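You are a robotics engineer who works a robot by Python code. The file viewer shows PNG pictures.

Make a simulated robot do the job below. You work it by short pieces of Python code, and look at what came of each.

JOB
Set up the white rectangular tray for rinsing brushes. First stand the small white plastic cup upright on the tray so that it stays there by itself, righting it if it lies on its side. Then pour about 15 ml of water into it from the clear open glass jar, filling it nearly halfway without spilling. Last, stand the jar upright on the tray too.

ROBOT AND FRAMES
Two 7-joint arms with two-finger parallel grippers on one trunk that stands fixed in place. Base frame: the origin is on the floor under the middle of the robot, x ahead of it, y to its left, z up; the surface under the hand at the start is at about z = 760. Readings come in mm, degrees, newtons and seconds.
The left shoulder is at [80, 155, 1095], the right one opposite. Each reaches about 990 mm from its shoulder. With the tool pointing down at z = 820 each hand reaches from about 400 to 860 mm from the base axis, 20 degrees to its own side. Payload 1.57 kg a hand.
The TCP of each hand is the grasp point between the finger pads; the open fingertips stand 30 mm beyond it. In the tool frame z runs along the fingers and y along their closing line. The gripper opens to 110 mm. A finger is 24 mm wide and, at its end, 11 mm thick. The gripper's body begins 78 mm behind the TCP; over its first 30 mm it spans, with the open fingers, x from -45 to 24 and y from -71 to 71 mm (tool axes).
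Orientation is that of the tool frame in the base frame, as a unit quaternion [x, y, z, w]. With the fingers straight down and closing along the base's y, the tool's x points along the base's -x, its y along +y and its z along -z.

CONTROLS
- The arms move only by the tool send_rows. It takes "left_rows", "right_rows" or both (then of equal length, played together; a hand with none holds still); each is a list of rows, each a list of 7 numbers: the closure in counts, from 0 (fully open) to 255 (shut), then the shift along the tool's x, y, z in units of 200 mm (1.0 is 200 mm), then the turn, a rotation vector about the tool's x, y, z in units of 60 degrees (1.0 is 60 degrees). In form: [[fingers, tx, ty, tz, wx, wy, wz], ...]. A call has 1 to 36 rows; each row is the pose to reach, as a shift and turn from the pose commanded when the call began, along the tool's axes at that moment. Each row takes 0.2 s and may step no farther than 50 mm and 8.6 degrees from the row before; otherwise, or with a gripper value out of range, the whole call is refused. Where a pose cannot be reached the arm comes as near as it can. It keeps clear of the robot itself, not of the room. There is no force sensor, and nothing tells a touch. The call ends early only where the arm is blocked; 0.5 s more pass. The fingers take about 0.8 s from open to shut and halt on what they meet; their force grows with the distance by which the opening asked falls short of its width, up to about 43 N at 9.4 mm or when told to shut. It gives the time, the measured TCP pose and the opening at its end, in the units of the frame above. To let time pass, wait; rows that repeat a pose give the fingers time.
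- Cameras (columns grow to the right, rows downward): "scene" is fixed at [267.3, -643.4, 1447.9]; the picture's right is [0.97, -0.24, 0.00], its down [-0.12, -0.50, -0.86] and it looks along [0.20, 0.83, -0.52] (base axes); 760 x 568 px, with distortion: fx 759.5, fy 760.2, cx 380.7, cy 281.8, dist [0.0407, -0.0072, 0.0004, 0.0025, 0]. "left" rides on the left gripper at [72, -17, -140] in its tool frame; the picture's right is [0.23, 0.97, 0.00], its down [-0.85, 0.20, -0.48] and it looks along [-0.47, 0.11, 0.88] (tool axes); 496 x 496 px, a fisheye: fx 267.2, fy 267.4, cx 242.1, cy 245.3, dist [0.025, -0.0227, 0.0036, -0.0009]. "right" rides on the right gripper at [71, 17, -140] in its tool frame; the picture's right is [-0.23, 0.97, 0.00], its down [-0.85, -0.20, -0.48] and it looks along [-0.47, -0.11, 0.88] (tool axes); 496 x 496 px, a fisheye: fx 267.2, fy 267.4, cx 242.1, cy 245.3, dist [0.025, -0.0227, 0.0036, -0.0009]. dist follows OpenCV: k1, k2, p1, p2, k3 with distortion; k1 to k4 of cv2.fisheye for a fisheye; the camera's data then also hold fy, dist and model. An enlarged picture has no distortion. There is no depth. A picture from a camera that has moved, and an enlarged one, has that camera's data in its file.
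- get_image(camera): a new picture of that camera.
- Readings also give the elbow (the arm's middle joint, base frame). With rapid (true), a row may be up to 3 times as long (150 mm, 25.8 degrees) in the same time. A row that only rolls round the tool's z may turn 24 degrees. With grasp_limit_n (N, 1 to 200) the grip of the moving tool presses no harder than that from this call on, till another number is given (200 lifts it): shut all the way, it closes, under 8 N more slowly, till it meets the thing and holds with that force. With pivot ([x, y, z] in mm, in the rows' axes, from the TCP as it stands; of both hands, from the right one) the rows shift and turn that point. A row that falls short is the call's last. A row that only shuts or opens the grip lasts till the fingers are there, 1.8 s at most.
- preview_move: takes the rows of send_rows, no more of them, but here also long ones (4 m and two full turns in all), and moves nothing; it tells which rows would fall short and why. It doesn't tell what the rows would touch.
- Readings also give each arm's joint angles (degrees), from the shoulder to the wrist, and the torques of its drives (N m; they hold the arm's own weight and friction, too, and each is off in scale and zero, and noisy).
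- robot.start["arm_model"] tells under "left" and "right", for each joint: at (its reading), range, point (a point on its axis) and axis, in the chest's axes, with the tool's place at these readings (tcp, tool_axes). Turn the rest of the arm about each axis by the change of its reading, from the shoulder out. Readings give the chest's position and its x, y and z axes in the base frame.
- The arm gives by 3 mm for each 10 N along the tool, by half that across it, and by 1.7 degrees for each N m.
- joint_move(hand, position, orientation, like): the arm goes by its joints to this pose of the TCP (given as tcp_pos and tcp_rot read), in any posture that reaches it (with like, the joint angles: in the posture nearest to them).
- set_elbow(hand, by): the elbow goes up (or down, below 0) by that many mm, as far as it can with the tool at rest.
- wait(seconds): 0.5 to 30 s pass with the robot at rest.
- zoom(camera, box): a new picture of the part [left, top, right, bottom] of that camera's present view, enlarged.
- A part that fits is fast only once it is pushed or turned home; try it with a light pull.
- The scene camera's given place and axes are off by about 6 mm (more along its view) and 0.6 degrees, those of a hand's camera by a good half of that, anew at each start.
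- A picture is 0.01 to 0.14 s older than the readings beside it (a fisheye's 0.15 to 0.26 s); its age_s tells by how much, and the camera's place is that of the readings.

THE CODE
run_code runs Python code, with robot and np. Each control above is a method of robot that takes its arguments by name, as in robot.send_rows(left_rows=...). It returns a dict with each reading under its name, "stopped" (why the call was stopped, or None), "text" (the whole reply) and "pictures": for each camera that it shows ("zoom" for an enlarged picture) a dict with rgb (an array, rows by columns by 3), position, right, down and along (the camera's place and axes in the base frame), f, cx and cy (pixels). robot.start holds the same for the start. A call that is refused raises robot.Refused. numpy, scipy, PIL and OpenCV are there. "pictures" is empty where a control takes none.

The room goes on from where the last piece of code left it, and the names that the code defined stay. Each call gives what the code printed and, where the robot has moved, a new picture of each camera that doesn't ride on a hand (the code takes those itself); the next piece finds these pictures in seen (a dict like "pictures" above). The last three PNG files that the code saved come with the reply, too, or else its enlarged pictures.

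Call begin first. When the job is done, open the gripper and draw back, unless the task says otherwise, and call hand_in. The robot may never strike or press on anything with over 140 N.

Request:
begin()

```text
The code runs in /workdir/runs/start0.
t: 0.0
left_tcp_pos: [586.7, 316.3, 1156.6]
left_tcp_rot: [0.0, 1.0, 0.0, -0.001]
left_opening: 109.9
left_joint angles: [11.8, 19.2, -0.9, 81.9, -8.9, 76.9, -10.8]
left_joint torques: [-5.58, -19.71, 1.19, -4.12, 0.06, -0.06, 0.23]
left_elbow: [243.8, 245.1, 1440.6]
right_tcp_pos: [560.6, -197.9, 1210.4]
right_tcp_rot: [0.001, 1.0, 0.0, -0.001]
right_opening: 109.9
right_joint angles: [-4.4, 13.2, -3.3, 84.7, -8.5, 82.2, 2.4]
right_joint torques: [-2.99, -12.18, 0.06, -6.49, 0.14, 0.01, -0.11]
right_elbow: [205.5, -205.4, 1467.0]
chest position: [83.7, -0.1, 1094.4]
chest axes: [[1.0, -0.0002, -0.0031], [0.0002, 1.0, -0.0003], [0.0031, 0.0003, 1.0]]
at 0 s; pictures: scene
```

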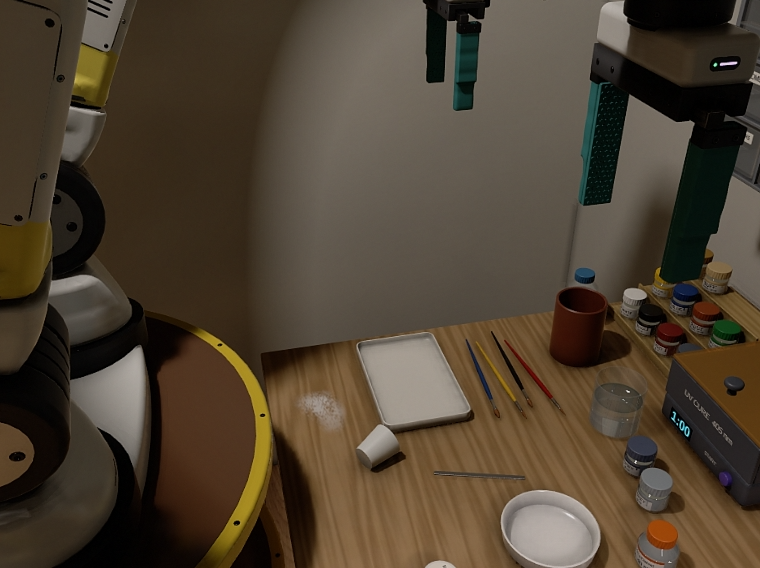

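```python
from PIL import Image
import cv2
print(robot.start.keys())
for k,v in robot.start['pictures'].items(): print(k,{a:b for a,b in v.items() if a!='rgb'})
print(robot.start['arm_model'])
L=robot.get_image(camera='left');R=robot.get_image(camera='right')
for k,r in(('left',L),('right',R)):
    v=r['pictures'][k];print(k,{a:b for a,b in v.items() if a!='rgb'})
    Image.fromarray(v['rgb']).resize((992,992)).save(k+'.png')
z=robot.zoom(camera='scene',box=[330,300,690,568])
Image.fromarray(z['pictures']['zoom']['rgb']).save('z.png')
print({a:b for a,b in z['pictures']['zoom'].items() if a!='rgb'},z['pictures']['zoom']['rgb'].shape)
```

```text
dict_keys(['stopped', 'text', 't', 'left_tcp_pos', 'left_tcp_rot', 'left_opening', 'left_joint angles', 'left_joint torques', 'left_elbow', 'right_tcp_pos', 'right_tcp_rot', 'right_opening', 'right_joint angles', 'right_joint torques', 'right_elbow', 'chest position', 'chest axes', 'pictures', 'arm_model'])
scene {'position': array([ 267.3, -643.4, 1447.9]), 'right': array([ 0.971 , -0.2392,  0.    ]), 'down': array([-0.1233, -0.5006, -0.8569]), 'along': array([ 0.205 ,  0.832 , -0.5155]), 'f': 759.5, 'cx': 380.7, 'cy': 281.8, 'fy': 760.2, 'dist': array([ 0.0407, -0.0072,  0.0004,  0.0025,  0.    ]), 'model': 'radial', 'age_s': 0.058}
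right {'position': array([ 490.6, -181.3, 1350.2]), 'right': array([ 2.276e-01,  9.737e-01, -3.000e-04]), 'down': array([ 0.8559, -0.1999,  0.477 ]), 'along': array([ 0.4644, -0.1088, -0.8789]), 'f': 267.2, 'cx': 242.1, 'cy': 245.3, 'fy': 267.4, 'dist': array([ 0.025 , -0.0227,  0.0036, -0.0009]), 'model': 'fisheye', 'age_s': 0.243}
left {'position': array([ 514.5,  299.3, 1297.6]), 'right': array([-0.2274,  0.9738,  0.    ]), 'down': array([0.8556, 0.1998, 0.4776]), 'along': array([ 0.465 ,  0.1087, -0.8786]), 'f': 267.2, 'cx': 242.1, 'cy': 245.3, 'fy': 267.4, 'dist': array([ 0.025 , -0.0227,  0.0036, -0.0009]), 'model': 'fisheye', 'age_s': 0.231}
{'left': {'at': [11.79, 19.2, -0.87, 81.93, -8.87, 76.88, -10.76], 'range': [[-129.0, 129.0], [-84.0, 118.0], [-147.0, 147.0], [2.0, 147.0], [-164.0, 164.0], [-115.0, 115.0], [-172.0, 172.0]], 'point': [[-2.9, 130.9, -147.7], [-3.4, 154.7, 0.4], [34.2, 180.2, 109.0], [157.3, 245.5, 348.6], [271.1, 273.2, 361.0], [497.7, 316.2, 308.5], [498.0, 316.2, 238.5]], 'axis': [[-0.0031, 0.1591, 0.9873], [-0.2039, 0.9664, -0.1563], [-0.3191, -0.2166, -0.9226], [-0.2179, 0.9642, -0.151], [-0.958, -0.1818, 0.2219], [-0.1866, 0.9824, -0.0007], [-0.0052, -0.0003, 1.0]], 'slides': [False, False, False, False, False, False, False], 'tcp': [498.9, 316.3, 65.5], 'tool_axes': [[-1.0, 0.0002, -0.0052], [0.0002, 1.0, 0.0003], [0.0052, 0.0003, -1.0]]}, 'right': {'at': [-4.4, 13.21, -3.25, 84.73, -8.5, 82.23, 2.4], 'range': [[-129.0, 129.0], [-84.0, 118.0], [-147.0, 147.0], [2.0, 147.0], [-164.0, 164.0], [-115.0, 115.0], [-172.0, 172.0]], 'point': [[-2.9, -131.3, -147.8], [-3.4, -155.3, 0.3], [23.1, -171.5, 113.8], [122.4, -207.3, 370.2], [237.8, -208.2, 393.5], [472.1, -198.4, 362.7], [472.5, -198.4, 292.7]], 'axis': [[0.0031, 0.1596, -0.9872], [-0.0773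, 0.9843, 0.1589], [0.2249, -0.138, 0.9645], [-0.022, 0.9889, 0.1466], [0.9906, 0.0413, -0.13], [-0.0417, 0.9991, 0.0], [0.0053, 0.0003, -1.0]], 'slides': [False, False, False, False, False, False, False], 'tcp': [473.4, -198.4, 119.7], 'tool_axes': [[-1.0, 0.0003, -0.0053], [0.0002, 1.0, 0.0003], [0.0053, 0.0003, -1.0]]}}
left {'position': array([ 514.5,  299.3, 1297.6]), 'right': array([-0.2274,  0.9738,  0.    ]), 'down': array([0.8556, 0.1998, 0.4776]), 'along': array([ 0.465 ,  0.1087, -0.8786]), 'f': 267.2, 'cx': 242.1, 'cy': 245.3, 'fy': 267.4, 'dist': array([ 0.025 , -0.0227,  0.0036, -0.0009]), 'model': 'fisheye', 'age_s': 0.231}
right {'position': array([ 490.6, -181.3, 1350.2]), 'right': array([ 2.276e-01,  9.737e-01, -3.000e-04]), 'down': array([ 0.8559, -0.1999,  0.477 ]), 'along': array([ 0.4644, -0.1088, -0.8789]), 'f': 267.2, 'cx': 242.1, 'cy': 245.3, 'fy': 267.4, 'dist': array([ 0.025 , -0.0227,  0.0036, -0.0009]), 'model': 'fisheye', 'age_s': 0.243}
{'position': array([ 267.3, -643.4, 1447.9]), 'right': array([ 0.971 , -0.2392,  0.    ]), 'down': array([-0.1233, -0.5006, -0.8569]), 'along': array([ 0.205 ,  0.832 , -0.5155]), 'f': 1616.4, 'cx': 107.8, 'cy': -37.5, 'age_s': 0.058} (568, 760, 3)
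at 0 s; pictures: left.png, right.png, z.png
```

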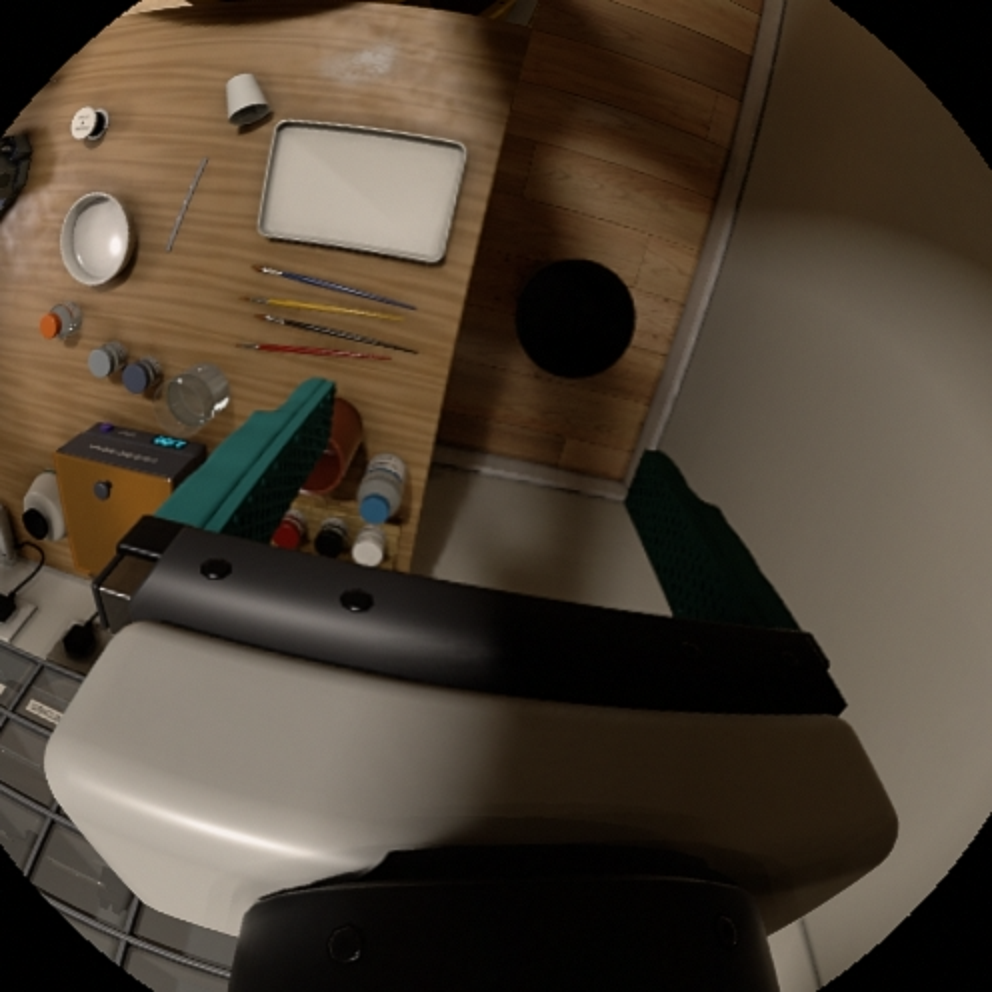

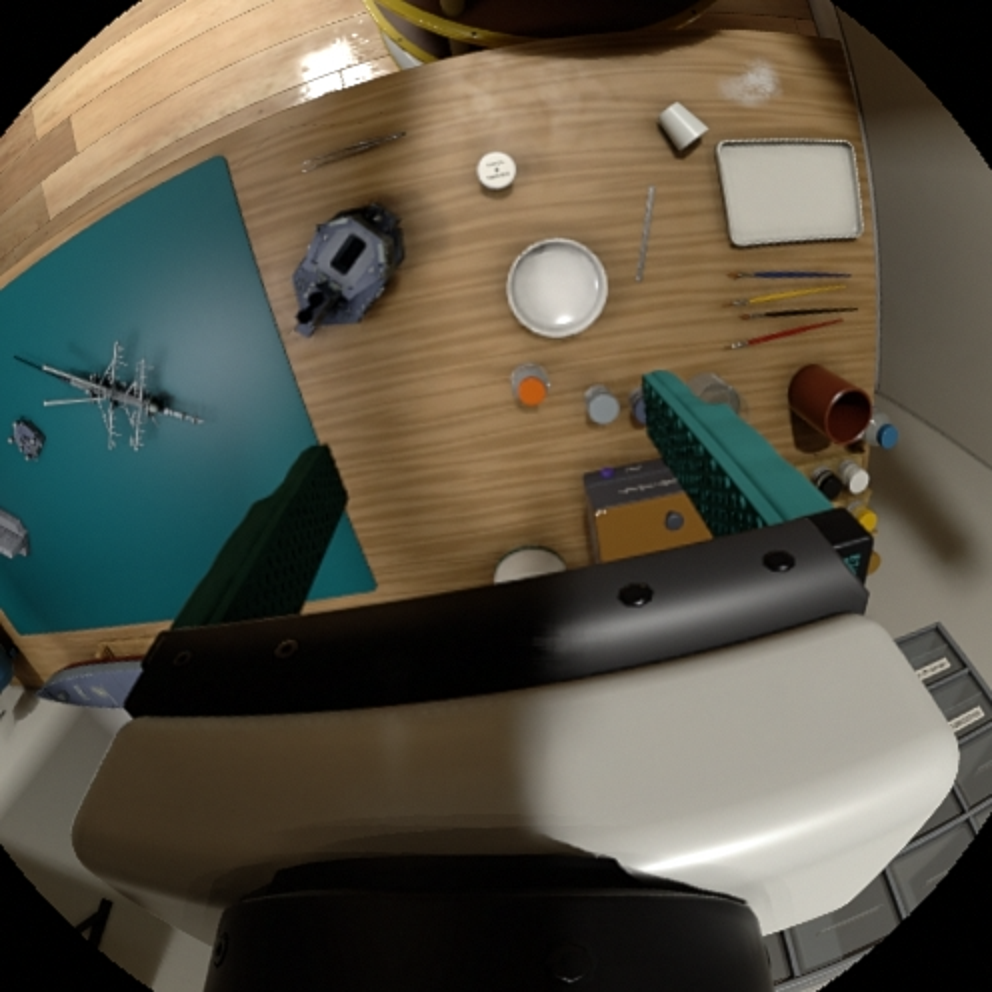

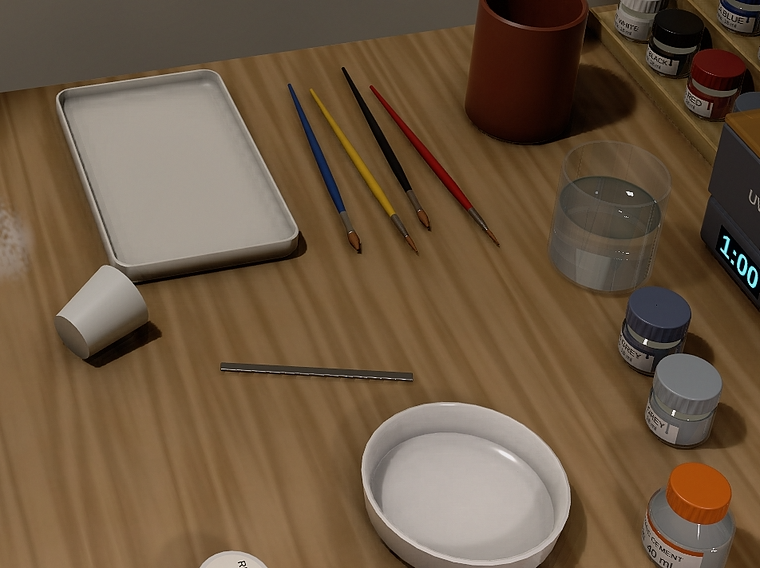

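```python
from scipy.spatial.transform import Rotation as Rot, Slerp
np.set_printoptions(precision=1,suppress=True)
def ray(p,u,v):
    m=p.get('model')
    K=np.array([[p['f'],0,p['cx']],[0,p.get('fy',p['f']),p['cy']],[0,0,1.]])
    pt=np.array([[[u,v]]],float)
    if m=='fisheye': x,y=cv2.fisheye.undistortPoints(pt,K,np.array(p['dist'],float))[0,0]
    elif m=='radial': x,y=cv2.undistortPoints(pt,K,np.array(p['dist'],float))[0,0]
    else: x,y=(u-p['cx'])/p['f'],(v-p['cy'])/p.get('fy',p['f'])
    d=np.array(p['right'])*x+np.array(p['down'])*y+np.array(p['along'])
    return np.array(p['position'],float),d/np.linalg.norm(d)
def onz(p,u,v,z):
    o,d=ray(p,u,v);return o+d*(z-o[2])/d[2]
def proj(p,P):
    P=np.atleast_2d(np.array(P,float))-p['position']
    C=np.stack([P@p['right'],P@p['down'],P@p['along']],1)
    K=np.array([[p['f'],0,p['cx']],[0,p.get('fy',p['f']),p['cy']],[0,0,1.]])
    m=p.get('model')
    if m=='fisheye': return cv2.fisheye.projectPoints(C[None],np.zeros(3),np.zeros(3),K,np.array(p['dist'],float))[0][0]
    if m=='radial': return cv2.projectPoints(C,np.zeros(3),np.zeros(3),K,np.array(p['dist'],float))[0][:,0]
    return np.stack([K[0,0]*C[:,0]/C[:,2]+K[0,2],K[1,1]*C[:,1]/C[:,2]+K[1,2]],1)
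def tri(*rays):
    A=np.zeros((3,3));b=np.zeros(3)
    for o,d in rays:
        M=np.eye(3)-np.outer(d,d);A+=M;b+=M@o
    P=np.linalg.solve(A,b)
    return P,[round(float(np.linalg.norm(np.cross(P-o,d))),1) for o,d in rays]
S0=robot.start['pictures']['scene'];L0=L['pictures']['left'];R0=R['pictures']['right'];Z0=z['pictures']['zoom']
for n,s,l,r in [('tray nl',(124,274),(279,122),(717,141)),('tray nr',(296,240),(259,236),(733,246)),('tray far l',(58,94),(466,143),(858,141)),('tray fr',(216,72),(444,262),(861,238)),('rod a',(221,367),(207,158),(652,187)),('rod b',(412,377),(168,250),(639,281)),('orange',(700,485),(50,325),(532,391)),('greycap',(689,377),(101,362),(604,408))]:
    print(n,tri(ray(Z0,*s),ray(L0,l[0]/2,l[1]/2),ray(R0,r[0]/2,r[1]/2)))
print('cup',tri(ray(Z0,104,312),ray(L0,247/2,100/2),ray(R0,684/2,126/2)))
print('jar top',tri(ray(Z0,617,172),ray(L0,190/2,399/2)))
print('jar bottom',onz(Z0,602,258,760))
```

```text
tray nl (array([447.,  82., 778.]), [9.0, 1.7, 8.3])
tray nr (array([562.7,  82.9, 778.2]), [4.6, 0.9, 4.8])
tray far l (array([446.1, 265.7, 789.1]), [10.2, 1.8, 8.4])
tray fr (array([563.6, 268.5, 778.7]), [8.5, 5.0, 4.0])
rod a (array([487.7,   2.9, 765.4]), [6.0, 1.7, 4.8])
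rod b (array([589.9, -30.9, 765.8]), [7.7, 1.8, 6.0])
orange (array([ 678.1, -173.4,  808.8]), [8.2, 1.7, 6.6])
greycap (array([717.9, -98.7, 799.4]), [9.0, 2.0, 7.0])
cup (array([427. ,  45.3, 784.1]), [7.6, 1.8, 6.5])
jar top (array([741.8,  37.1, 827.5]), [12.6, 12.6])
jar bottom [757.9  39.6 760. ]
at 0 s; pictures: none, as the robot has not moved
```

```python
st=robot.start
cmd={h:[np.array(st[h+'_tcp_pos'],float),Rot.from_quat(st[h+'_tcp_rot'])] for h in('left','right')}
grip={'left':0,'right':0}
last=st
def rows_for(h,poses,g):
    p0,r0=cmd[h];rows=[]
    for i,(p,r) in enumerate(poses):
        gg=g[i] if hasattr(g,'__len__') else g
        rows.append([float(gg)]+list(r0.inv().apply(p-p0)/200)+list(np.degrees((r0.inv()*r).as_rotvec())/60))
    return [[float(x) for x in r] for r in rows]
def interp(p0,r0,p,r,v=30,w=6,ease=True):
    p=np.array(p,float);dr=(r0.inv()*r).as_rotvec()
    n=max(np.linalg.norm(p-p0)/v,np.degrees(np.linalg.norm(dr))/w)
    n=max(1,int(np.ceil(n*(1.25 if ease else 1))))
    s=np.arange(1,n+1)/n
    if ease and n>3:
        a=0.2; s=np.where(s<a,s*s/(2*a*(1-a)),np.where(s>1-a,1-(1-s)**2/(2*a*(1-a)),(s-a/2)/(1-a)))
    return [(p0+(p-p0)*t,r0*Rot.from_rotvec(dr*t)) for t in s]
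def rep(h,res=None):
    res=res or last
    p=np.array(res[h+'_tcp_pos']);r=Rot.from_quat(res[h+'_tcp_rot'])
    print(h,'t',res['t'],'pos',p,'err',p-cmd[h][0],'rerr',np.degrees((r*cmd[h][1].inv()).as_rotvec()),'open',res[h+'_opening'],'q',res[h+'_joint angles'],'elb',res[h+'_elbow'],'stop',res['stopped'])
def play(h,poses,g=None,quiet=False,**kw):
    global last
    if g is None:g=grip[h]
    for i in range(0,len(poses),36):
        ch=poses[i:i+36]
        last=robot.send_rows(**{h+'_rows':rows_for(h,ch,g)},**kw)
        cmd[h]=[np.array(ch[-1][0],float),ch[-1][1]];grip[h]=g
        if last['stopped']:
            print('STOPPED',last['text']);raise RuntimeError('stopped')
    if not quiet:rep(h)
    return last
def go(h,p=None,r=None,g=None,v=30,w=6,**kw):
    p0,r0=cmd[h]
    return play(h,interp(p0,r0,p0 if p is None else p,r0 if r is None else r,v,w),g,**kw)
def prev(h,wps):
    res=robot.preview_move(**{h+'_rows':rows_for(h,[(np.array(p,float),r) for p,r in wps],grip[h])})
    print(res['text']);return res
DOWN=Rot.from_quat([0,1,0,0])
def ori(yaw=0,pitch=0,roll=0):
    # pitch>0: fingers lean toward the yaw heading; roll about tool z
    return Rot.from_euler('z',yaw,degrees=True)*Rot.from_euler('y',-pitch,degrees=True)*DOWN*Rot.from_euler('z',roll,degrees=True)
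pics={}
def snap(cam,name,save=True,scale=2):
    res=robot.get_image(camera=cam);p=res['pictures'][cam];pics[name]=p
    if cam!='scene':p['tcp']=(np.array(last[cam+'_tcp_pos']),Rot.from_quat(last[cam+'_tcp_rot']));p['cam']=cam
    if save:
        im=Image.fromarray(p['rgb']);im.resize((int(im.width*scale),int(im.height*scale)),Image.BICUBIC).save(name+'.png')
    return p
def zoomat(cam,P,half,name,save=True):
    p=robot.get_image(camera=cam)['pictures'][cam]
    u,v=proj(p,P)[0];H,W=p['rgb'].shape[:2]
    hw=half*W/H
    u=np.clip(u,hw,W-hw);v=np.clip(v,half,H-half)
    q=robot.zoom(camera=cam,box=[int(u-hw),int(v-half),int(u+hw),int(v+half)])['pictures']['zoom'];pics[name]=q
    q['cam']=cam
    if cam!='scene':q['tcp']=(np.array(last[cam+'_tcp_pos']),Rot.from_quat(last[cam+'_tcp_rot']))
    if save:Image.fromarray(q['rgb']).save(name+'.png')
    return q
print(ori(0,45).as_matrix())
go('left',[480,80,920],ori(0,0))
robot.wait(seconds=0.5)
snap('left','a1');q=zoomat('left',[427,45,780],45,'a1z');print({a:b for a,b in q.items() if a!='rgb'},q['rgb'].shape)
```

```text
[[-0.7  0.   0.7]
 [ 0.   1.   0. ]
 [-0.7  0.  -0.7]]
left t 4.0 pos [480.4  80.1 921.8] err [0.4 0.1 1.8] rerr [0.  0.1 0. ] open 109.9 q [-11.0, 24.7, 1.3, 125.4, -17.6, 33.0, 27.2] elb [274.1, 169.3, 1437.5] stop None
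{'position': array([ 408.1,   63.9, 1061.5]), 'right': array([-0.2,  1. , -0. ]), 'down': array([0.9, 0.2, 0.5]), 'along': array([ 0.5,  0.1, -0.9]), 'f': 1142.3, 'cx': 364.7, 'cy': 826.3, 'age_s': 0.228, 'cam': 'left', 'tcp': (array([480.4,  80.1, 921.8]), Rotation.from_matrix(array([[-1.,  0., -0.],
                            [ 0.,  1.,  0.],
                            [ 0.,  0., -1.]])))} (496, 496, 3)
at 5 s; pictures: scene, a1.png, a1z.png
```

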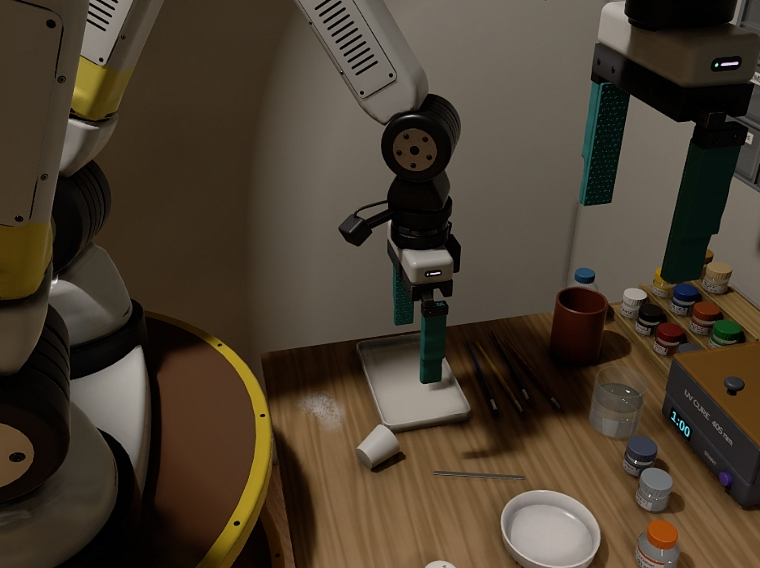

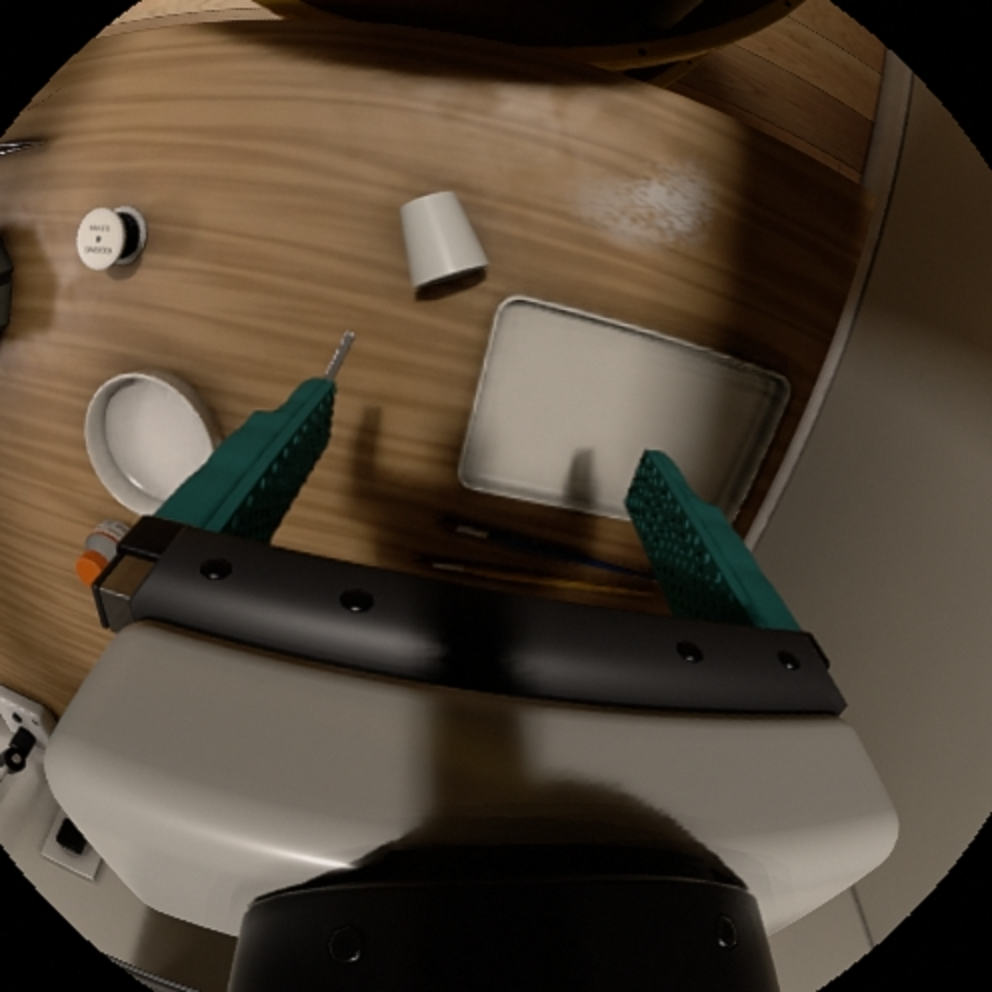

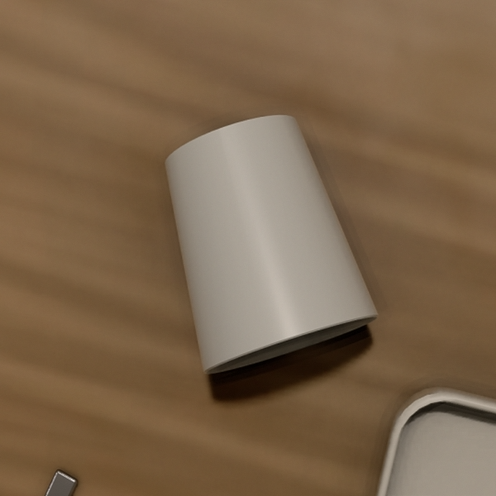

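```python
views=[([470,40,900],ori(40,-15)),([500,100,900],ori(70,-20)),([560,60,930],ori(-35,0)),([690,60,960],ori(0,10)),([680,100,930],ori(-30,25))]
for i,(p,r) in enumerate(views):
    go('left',p,r);last=robot.wait(seconds=0.6)
    snap('left','b%d'%i,save=False)
    if i<3: zoomat('left',[427,45,780],45,'b%dz'%i,save=False)
    else: zoomat('left',[745,35,795],55,'b%dz'%i,save=False)
def sheet(names,fn,cols=3):
    ims=[pics[n]['rgb'] for n in names]
    while len(ims)%cols: ims.append(np.zeros_like(ims[0]))
    Image.fromarray(np.vstack([np.hstack(ims[i:i+cols]) for i in range(0,len(ims),cols)])).save(fn)
sheet(['b%d'%i for i in range(5)],'s1.png');sheet(['b%dz'%i for i in range(5)],'s2.png')
```

```text
left t 6.6 pos [468.4  40.6 900.9] err [-1.6  0.6  0.9] rerr [ 0.2 -0.4 -0. ] open 109.9 q [-10.3, 31.2, 0.3, 119.7, 3.5, 39.8, 48.6] elb [312.3, 164.9, 1410.6] stop None
left t 9.1 pos [498.1  99.  900.6] err [-1.9 -1.   0.6] rerr [ 0.1 -0.1  0.2] open 109.9 q [0.0, 30.6, -2.6, 118.6, 16.9, 39.0, 54.3] elb [313.9, 205.5, 1408.5] stop None
left t 14.6 pos [558.3  60.9 930.8] err [-1.7  0.9  0.8] rerr [-0.3 -0.1  0.1] open 109.9 q [-3.2, 32.2, 11.8, 109.9, -22.6, 42.5, -4.3] elb [320.5, 184.4, 1406.7] stop None
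left t 17.2 pos [688.9  59.7 960.2] err [-1.1 -0.3  0.2] rerr [ 0.1 -0.1 -0.1] open 109.9 q [-10.0, 39.3, 1.8, 89.6, -17.6, 44.1, 22.4] elb [354.5, 155.5, 1375.2] stop None
left t 19.6 pos [679.5 100.5 931.3] err [-0.5  0.5  1.3] rerr [0.3 0.1 0. ] open 109.9 q [11.6, 35.9, 17.5, 105.7, -21.6, 19.0, -12.0] elb [335.0, 241.4, 1382.1] stop None
at 20 s; pictures: scene, s1.png, s2.png
```

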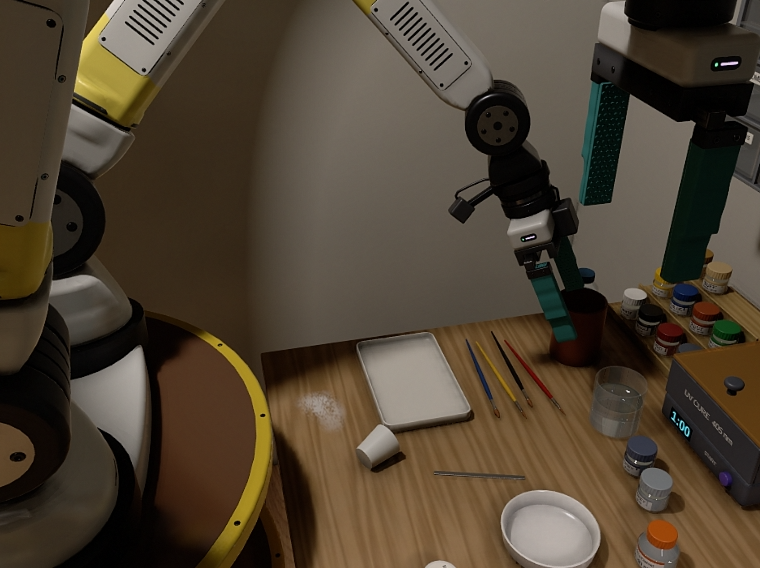

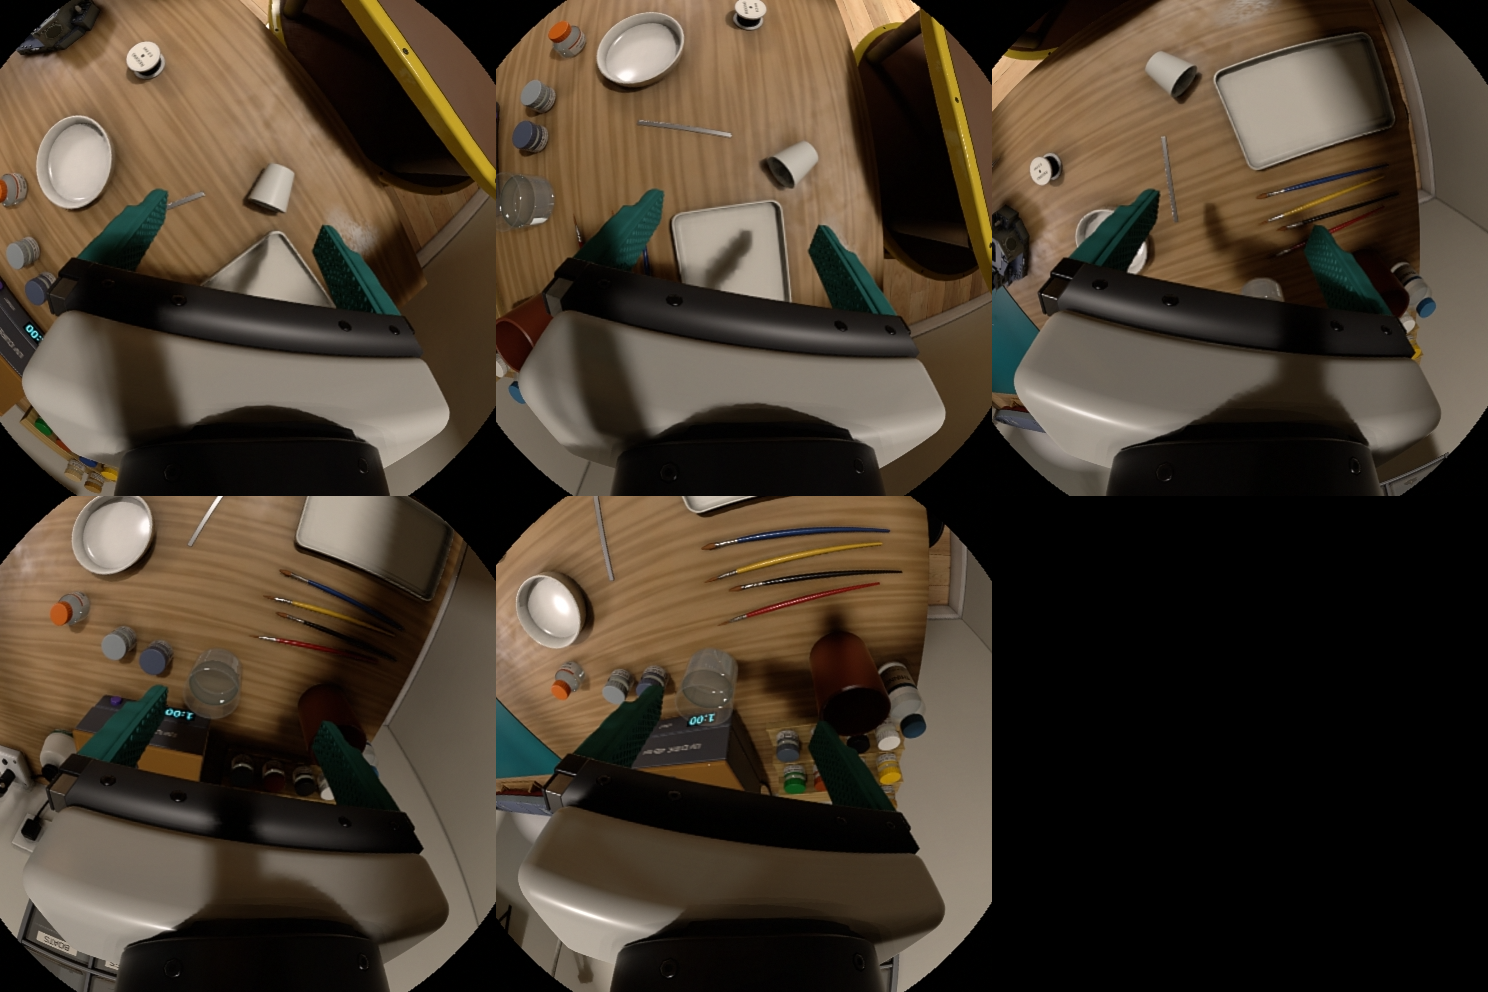

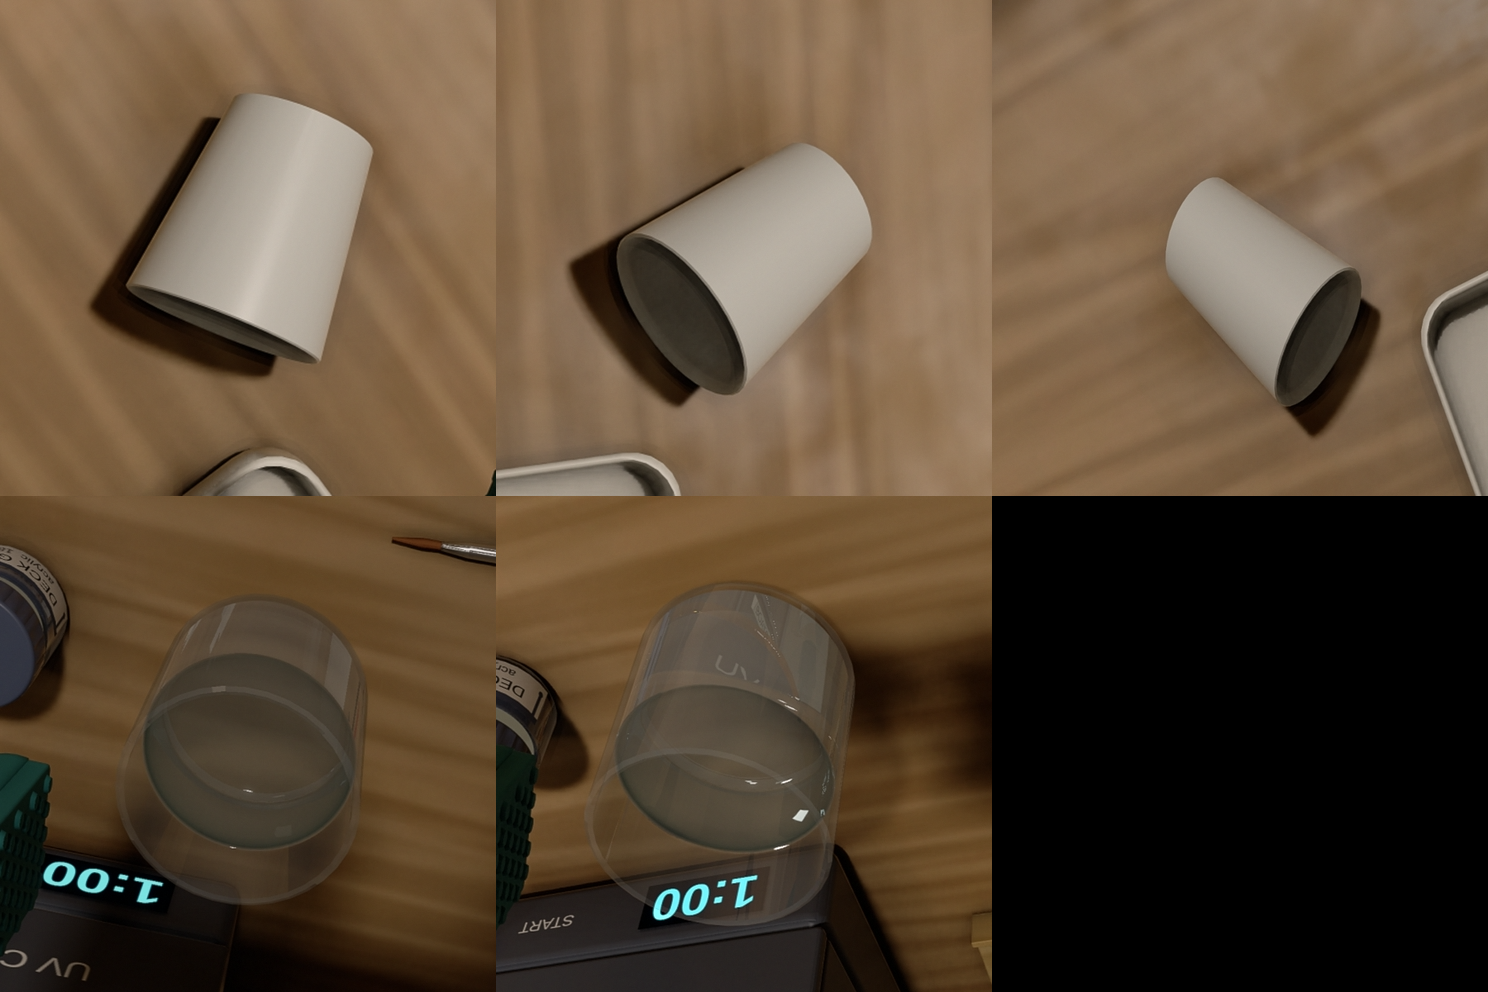

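```python
from scipy.optimize import least_squares
L0['cam']='left';L0['tcp']=(np.array(st['left_tcp_pos']),Rot.from_quat(st['left_tcp_rot']));pics['L0']=L0
R0['cam']='right';R0['tcp']=(np.array(st['right_tcp_pos']),Rot.from_quat(st['right_tcp_rot']));pics['R0']=R0
S0['cam']='scene';pics['S0']=S0;Z0['cam']='scene';pics['Z0']=Z0
def ortho(p,z=765,x0=330,x1=850,y0=-250,y1=320,s=1.5):
    xs=np.arange(x0,x1,1/s);ys=np.arange(y0,y1,1/s)
    X,Y=np.meshgrid(xs,ys)
    P=np.stack([X.ravel(),Y.ravel(),np.full(X.size,z)],1)
    uv=proj(p,P).astype(np.float32).reshape(X.shape+(2,))
    front=((P-p['position'])@p['along']).reshape(X.shape)>1
    uv[~front]=-10
    return cv2.remap(p['rgb'],uv[...,0],uv[...,1],cv2.INTER_CUBIC),uv
names=['L0','a1','b0','b1','b2','b3','b4','R0','Z0']
O={n:ortho(pics[n]) for n in names}
Image.fromarray(np.vstack([np.hstack([cv2.resize(O[n][0],None,fx=.6,fy=.6) for n in names[i:i+3]]) for i in (0,3,6)])).save('o.png')
```

```text
at 20 s; pictures: o.png
```

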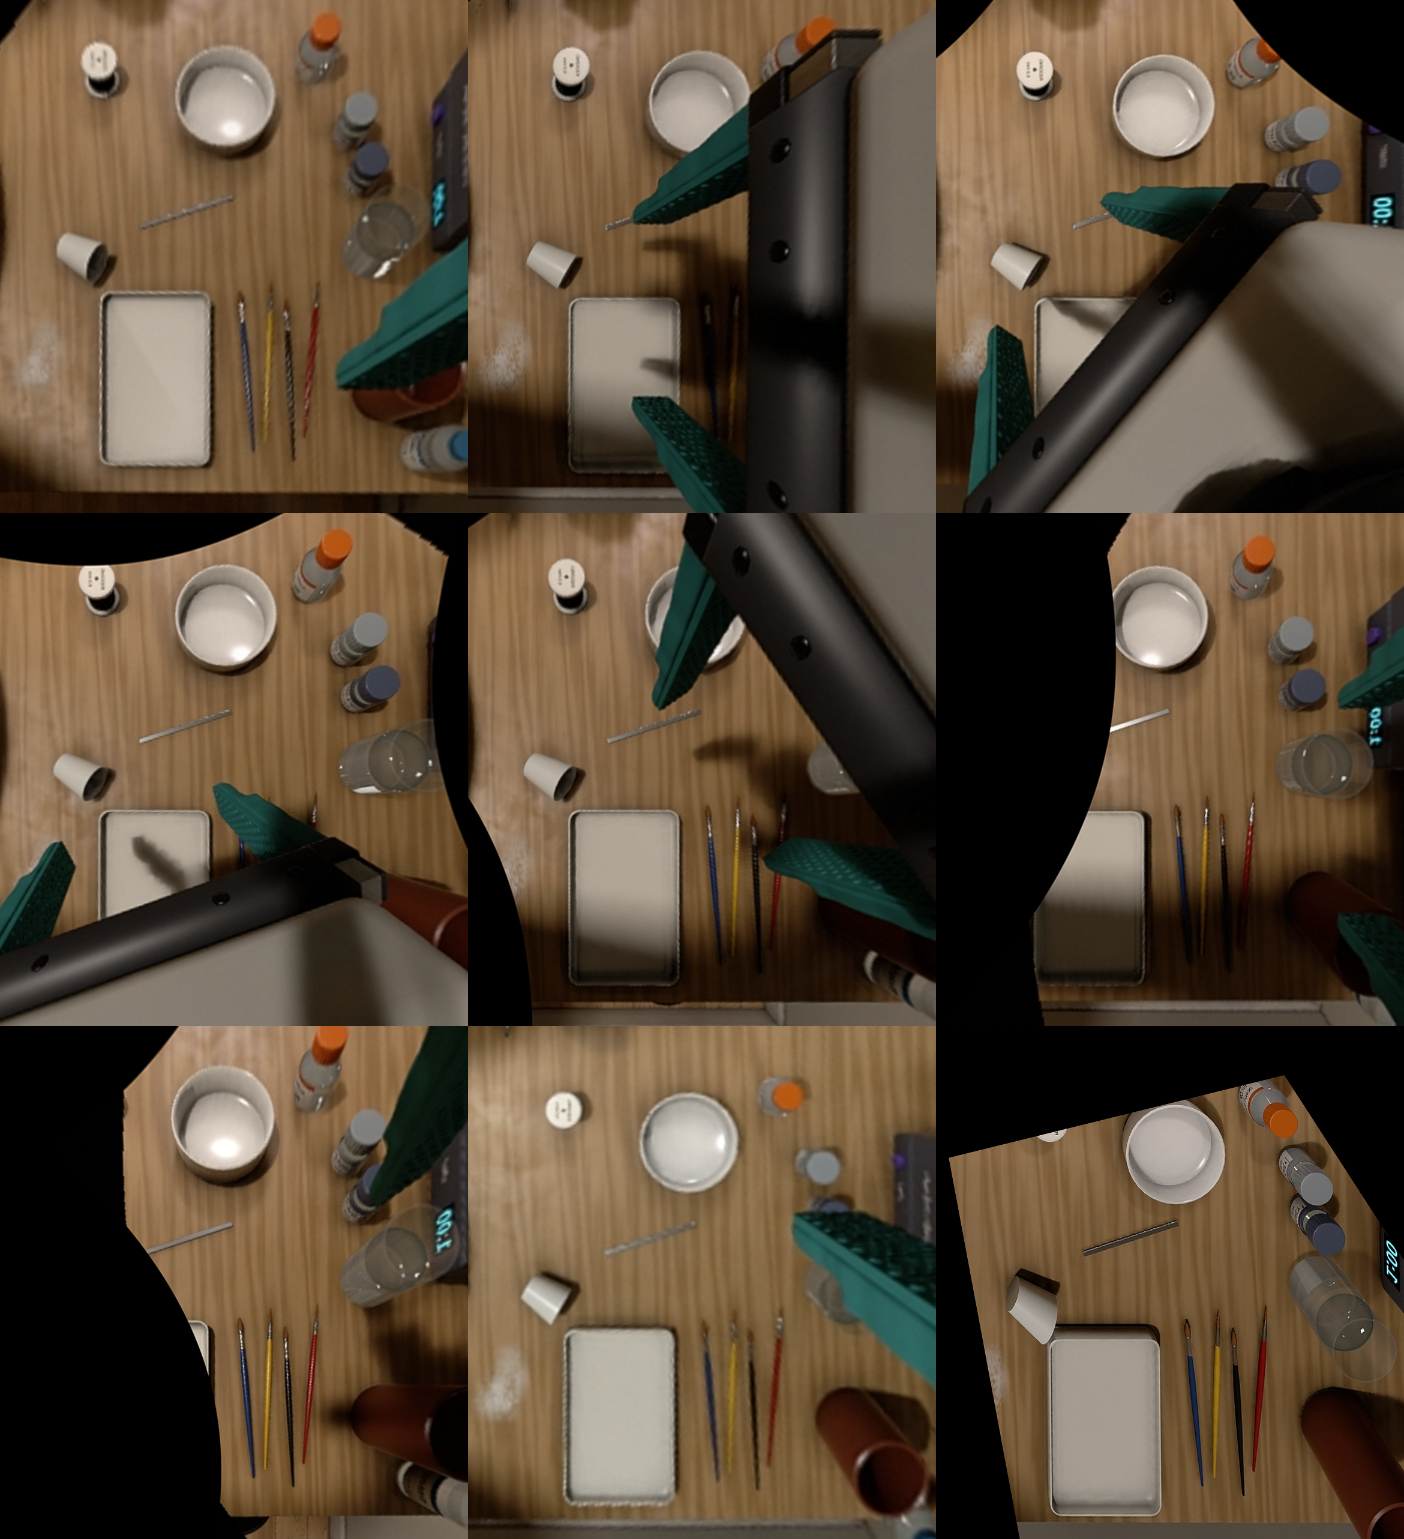

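```python
corr={c:np.zeros(6) for c in('left','right','scene')}
def fixed(p,c=None):
    c=corr[p['cam']] if c is None else c
    M=np.stack([p['right'],p['down'],p['along']],1).astype(float)
    q=dict(p);q['position']=np.array(p['position'],float)+M@c[:3]
    M2=M@Rot.from_rotvec(np.radians(c[3:])).as_matrix()
    q['right'],q['down'],q['along']=M2.T
    return q
def patch(p,P,h,s=3):
    im,uv=ortho(fixed(p),P[2],P[0]-h,P[0]+h,P[1]-h,P[1]+h,s)
    return im.astype(np.float32)
LM={'roda':([486.7,3.3,765],'b2'),'rodb':([586.7,-29,765],'b2'),'btip':([597,82,765],'b4'),'bend':([611,248,763],'b4'),'kend':([653,257,763],'b4'),'yend':([626,240,763],'b4'),'rend':([668,233,763],'b4'),'rtip':([681,72,763],'b4'),'ktip':([647,92,763],'b4'),'ytip':([630,80,763],'b4')}
# raised marks
def onO(n,px,py,z):
    uv=O[n][1][int(py/0.6),int(px/0.6)];return uv
print(tri(ray(pics['a1'],*onO('a1',571-468,66,0)),ray(pics['b0'],*onO('b0',1035-936,71,0)),ray(pics['b2'],*onO('b2',566-468,577-513,0)),ray(pics['b1'],*onO('b1',96,579-513,0))))
dot=tri(ray(pics['a1'],*onO('a1',571-468,66,0)),ray(pics['b0'],*onO('b0',1035-936,71,0)),ray(pics['b2'],*onO('b2',566-468,577-513,0)),ray(pics['b1'],*onO('b1',96,579-513,0)))[0]
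LM['dot']=(list(dot),'b0')
LM['orange']=([678,-173,808],'b3');LM['grey']=([718,-98,799],'b3');LM['blue']=([728,-48,799],'b3')
for k,P in dict(t1=[447,86,774],t2=[559,86,774],t3=[447,266,774],t4=[559,266,774]).items(): LM[k]=(P,'b2')
def match(LM,names,th=0.8,sr=12):
    obs=[]
    for k,(P,ref) in LM.items():
        P=np.array(P,float);h=20 if k in('dot','orange','grey','blue') else 11
        T=patch(pics[ref],P,h)
        for n in names:
            I=patch(pics[n],P,h+sr)
            r=cv2.matchTemplate(I,T,cv2.TM_CCOEFF_NORMED);_,m,_,loc=cv2.minMaxLoc(r)
            if m>th and 0<loc[0]<r.shape[1]-1 and 0<loc[1]<r.shape[0]-1:
                Q=P+[loc[0]/3-sr,loc[1]/3-sr,0]
                obs.append((k,n,proj(fixed(pics[n]),Q)[0],m))
    return obs
def BA(obs,LM):
    ks=list(LM);cs=['left','right','scene']
    def f(x,ret=False):
        F={n:fixed(pics[n],x[6*cs.index(pics[n]['cam']):][:6]) for n in set(o[1] for o in obs)}
        r=[]
        for k,n,uv,m in obs:
            P=x[18+3*ks.index(k):][:3];o,d=ray(F[n],*uv)
            e=np.cross(P-o,d);r+=list(e/(0.5+0.0008*np.linalg.norm(P-o)))
        if ret:return np.linalg.norm(np.reshape(r,(-1,3)),axis=1)
        for i,s in enumerate([(2.5,.3),(2.5,.3),(5,.5)]): r+=list(x[6*i:6*i+3]/s[0])+list(x[6*i+3:6*i+6]/s[1])
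        r+=list((x[18:]-x0[18:])/30)
        return np.array(r)
    x0=np.concatenate([corr[c] for c in cs]+[LM[k][0] for k in ks])
    s=least_squares(f,x0,loss='soft_l1',f_scale=1.5)
    for i,c in enumerate(cs):corr[c]=s.x[6*i:6*i+6]
    for i,k in enumerate(ks):LM[k]=(s.x[18+3*i:21+3*i],LM[k][1])
    return f(s.x,True)
np.set_printoptions(precision=2,suppress=True)
for it in range(2):
    obs=match(LM,names,0.75,12 if it==0 else 6);e=BA(obs,LM)
    print(corr,len(obs),np.median(e),np.sort(e)[-8:])
for k in LM:print(k,LM[k][0],[(o[1],round(float(ee),1)) for o,ee in zip(obs,e) if o[0]==k])
```

```text
(array([ 441.6, -159.3,  786.1]), [0.3, 1.0, 1.4, 0.7])
{'left': array([-1.9 , -0.33, -1.06, -0.05,  0.18,  0.3 ]), 'right': array([-2.1 ,  1.77, -0.01, -0.22, -0.1 ,  0.03]), 'scene': array([-0.,  0., -0., -0., -0., -0.])} 64 0.6075202465353922 [1.34 1.49 1.56 1.68 1.77 2.01 2.07 2.9 ]
{'left': array([-1.85, -0.32, -1.02, -0.05,  0.18,  0.31]), 'right': array([-2.24,  1.8 ,  0.07, -0.22, -0.09,  0.04]), 'scene': array([ 0., -0.,  0., -0.,  0.,  0.])} 64 0.5794315049170793 [1.36 1.44 1.46 1.62 1.87 1.94 2.24 2.35]
roda [486.06   0.79 757.23] [('b0', 1.4), ('b1', 1.0), ('b2', 0.3), ('R0', 0.9)]
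rodb [588.07 -31.34 759.76] [('L0', 0.2), ('b1', 0.5), ('b2', 0.2), ('R0', 0.2)]
btip [597.01  82.61 763.54] [('b2', 1.9), ('b3', 0.5), ('b4', 0.8), ('R0', 0.8)]
bend [610.27 248.15 765.02] [('L0', 0.6), ('b2', 0.9), ('b3', 0.7), ('b4', 0.3), ('R0', 0.2)]
kend [652.99 256.43 763.93] [('L0', 0.1), ('b2', 0.4), ('b3', 0.1), ('b4', 0.6), ('R0', 0.1)]
yend [625.69 240.38 763.06] [('b4', 0.0)]
rend [668.31 233.28 762.82] [('L0', 0.1), ('b4', 0.3), ('R0', 0.4)]
rtip [685.85  67.97 743.54] [('L0', 1.9), ('b3', 1.0), ('b4', 2.2)]
ktip [646.47  91.88 762.85] [('b4', 0.0)]
ytip [630.88  76.78 759.13] [('b2', 2.4), ('b3', 0.5), ('b4', 1.5), ('R0', 0.6)]
dot [ 442.65 -160.39  785.88] [('L0', 0.9), ('a1', 0.1), ('b0', 0.9), ('b2', 1.0), ('R0', 0.3)]
orange [ 675.28 -174.15  807.22] [('L0', 0.6), ('b1', 1.6), ('b3', 1.1), ('b4', 1.2)]
grey [ 716.11 -100.03  797.94] [('L0', 0.6), ('b0', 1.4), ('b1', 0.9), ('b3', 1.1), ('b4', 1.2), ('R0', 0.9)]
blue [728.95 -49.5  796.57] [('L0', 0.4), ('b3', 0.3)]
t1 [446.36  85.18 774.9 ] [('L0', 0.8), ('b1', 0.6), ('b2', 0.6)]
t2 [557.69  85.56 774.6 ] [('L0', 0.6), ('a1', 1.1), ('b1', 0.5), ('b2', 0.6), ('b3', 1.1), ('b4', 0.8), ('R0', 0.0)]
t3 [445.82 271.28 766.45] [('a1', 0.2), ('b2', 0.2)]
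t4 [559.41 266.53 774.42] [('b2', 0.0)]
at 20 s; pictures: none, as the robot has not moved
```

```python
from scipy.spatial import ConvexHull
def circ(c,a,r,n=90):
    a=np.array(a,float);a/=np.linalg.norm(a)
    u=np.cross(a,[0.3,0.1,1.0] if abs(a[2])<.9 else [1,0,0]);u/=np.linalg.norm(u);v=np.cross(a,u)
    t=np.linspace(0,2*np.pi,n,endpoint=False)
    return np.array(c)+r*(np.outer(np.cos(t),u)+np.outer(np.sin(t),v))
def cupmask(p,seed=(250,250)):
    im=cv2.GaussianBlur(p['rgb'],(0,0),0.8).astype(float)
    m=((im[...,2]+1)/(im[...,0]+1)>0.68).astype(np.uint8)
    m=cv2.morphologyEx(m,cv2.MORPH_OPEN,np.ones((5,5)))
    n,l=cv2.connectedComponents(m);m=(l==l[seed[1],seed[0]]).astype(np.uint8)
    c=max(cv2.findContours(m,cv2.RETR_EXTERNAL,cv2.CHAIN_APPROX_NONE)[0],key=len)
    return c[:,0].astype(float)
def hulld(pts,uv):
    h=ConvexHull(uv);return (pts@h.equations[:,:2].T+h.equations[:,2]).max(1)
cn=['a1z','b0z','b1z','b2z'];C={n:cupmask(pics[n])[::4] for n in cn}
def cupm(x):
    a=np.array([np.cos(x[3])*np.cos(x[4]),np.sin(x[3])*np.cos(x[4]),np.sin(x[4])])
    return a,np.vstack([circ(x[:3]-a*x[5]/2,a,x[6]),circ(x[:3]+a*x[5]/2,a,x[7])])
def f(x):
    a,P=cupm(x);return np.concatenate([hulld(C[n],proj(fixed(pics[n]),P)+x[8+2*i:10+2*i]) for i,n in enumerate(cn)]+[x[8:]*2])
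s=least_squares(f,[425,42,778,.5,.1,42,15,21]+[0]*8,loss='soft_l1');cupx=s.x
print(s.x,np.degrees(s.x[3:5]),np.std(s.fun))
a,P=cupm(s.x);print('lowest',P[:90,2].min(),P[90:,2].min())
def draw(p,Ps,col=(0,255,0),im=None):
    im=p['rgb'].copy() if im is None else im
    for u,v in proj(fixed(p),Ps):
        if abs(u)<5000 and abs(v)<5000:cv2.circle(im,(int(round(u)),int(round(v))),1,col,-1)
    return im
Image.fromarray(np.hstack([draw(pics[n],P) for n in cn])).save('o.png')
q=robot.zoom(camera='scene',box=[560,350,690,448])['pictures']['zoom'];q['cam']='scene';pics['Zj']=q
Image.fromarray(q['rgb']).resize((1520,1136),Image.BICUBIC).save('z.png')
q=zoomat('left',[745,35,795],42,'j4',save=False)
Image.fromarray(q['rgb']).resize((992,992),Image.BICUBIC).save('j4.png')
```

```text
[420.75  55.76 765.74   1.53  -3.83  54.69   0.    23.73  10.22   7.68
  -1.88   1.36  -0.13   0.06  -5.63  -4.99] [  87.83 -219.66] 16.175372107927338
lowest 748.2868429560046 764.9220993280204
at 20 s; pictures: o.png, z.png, j4.png
```

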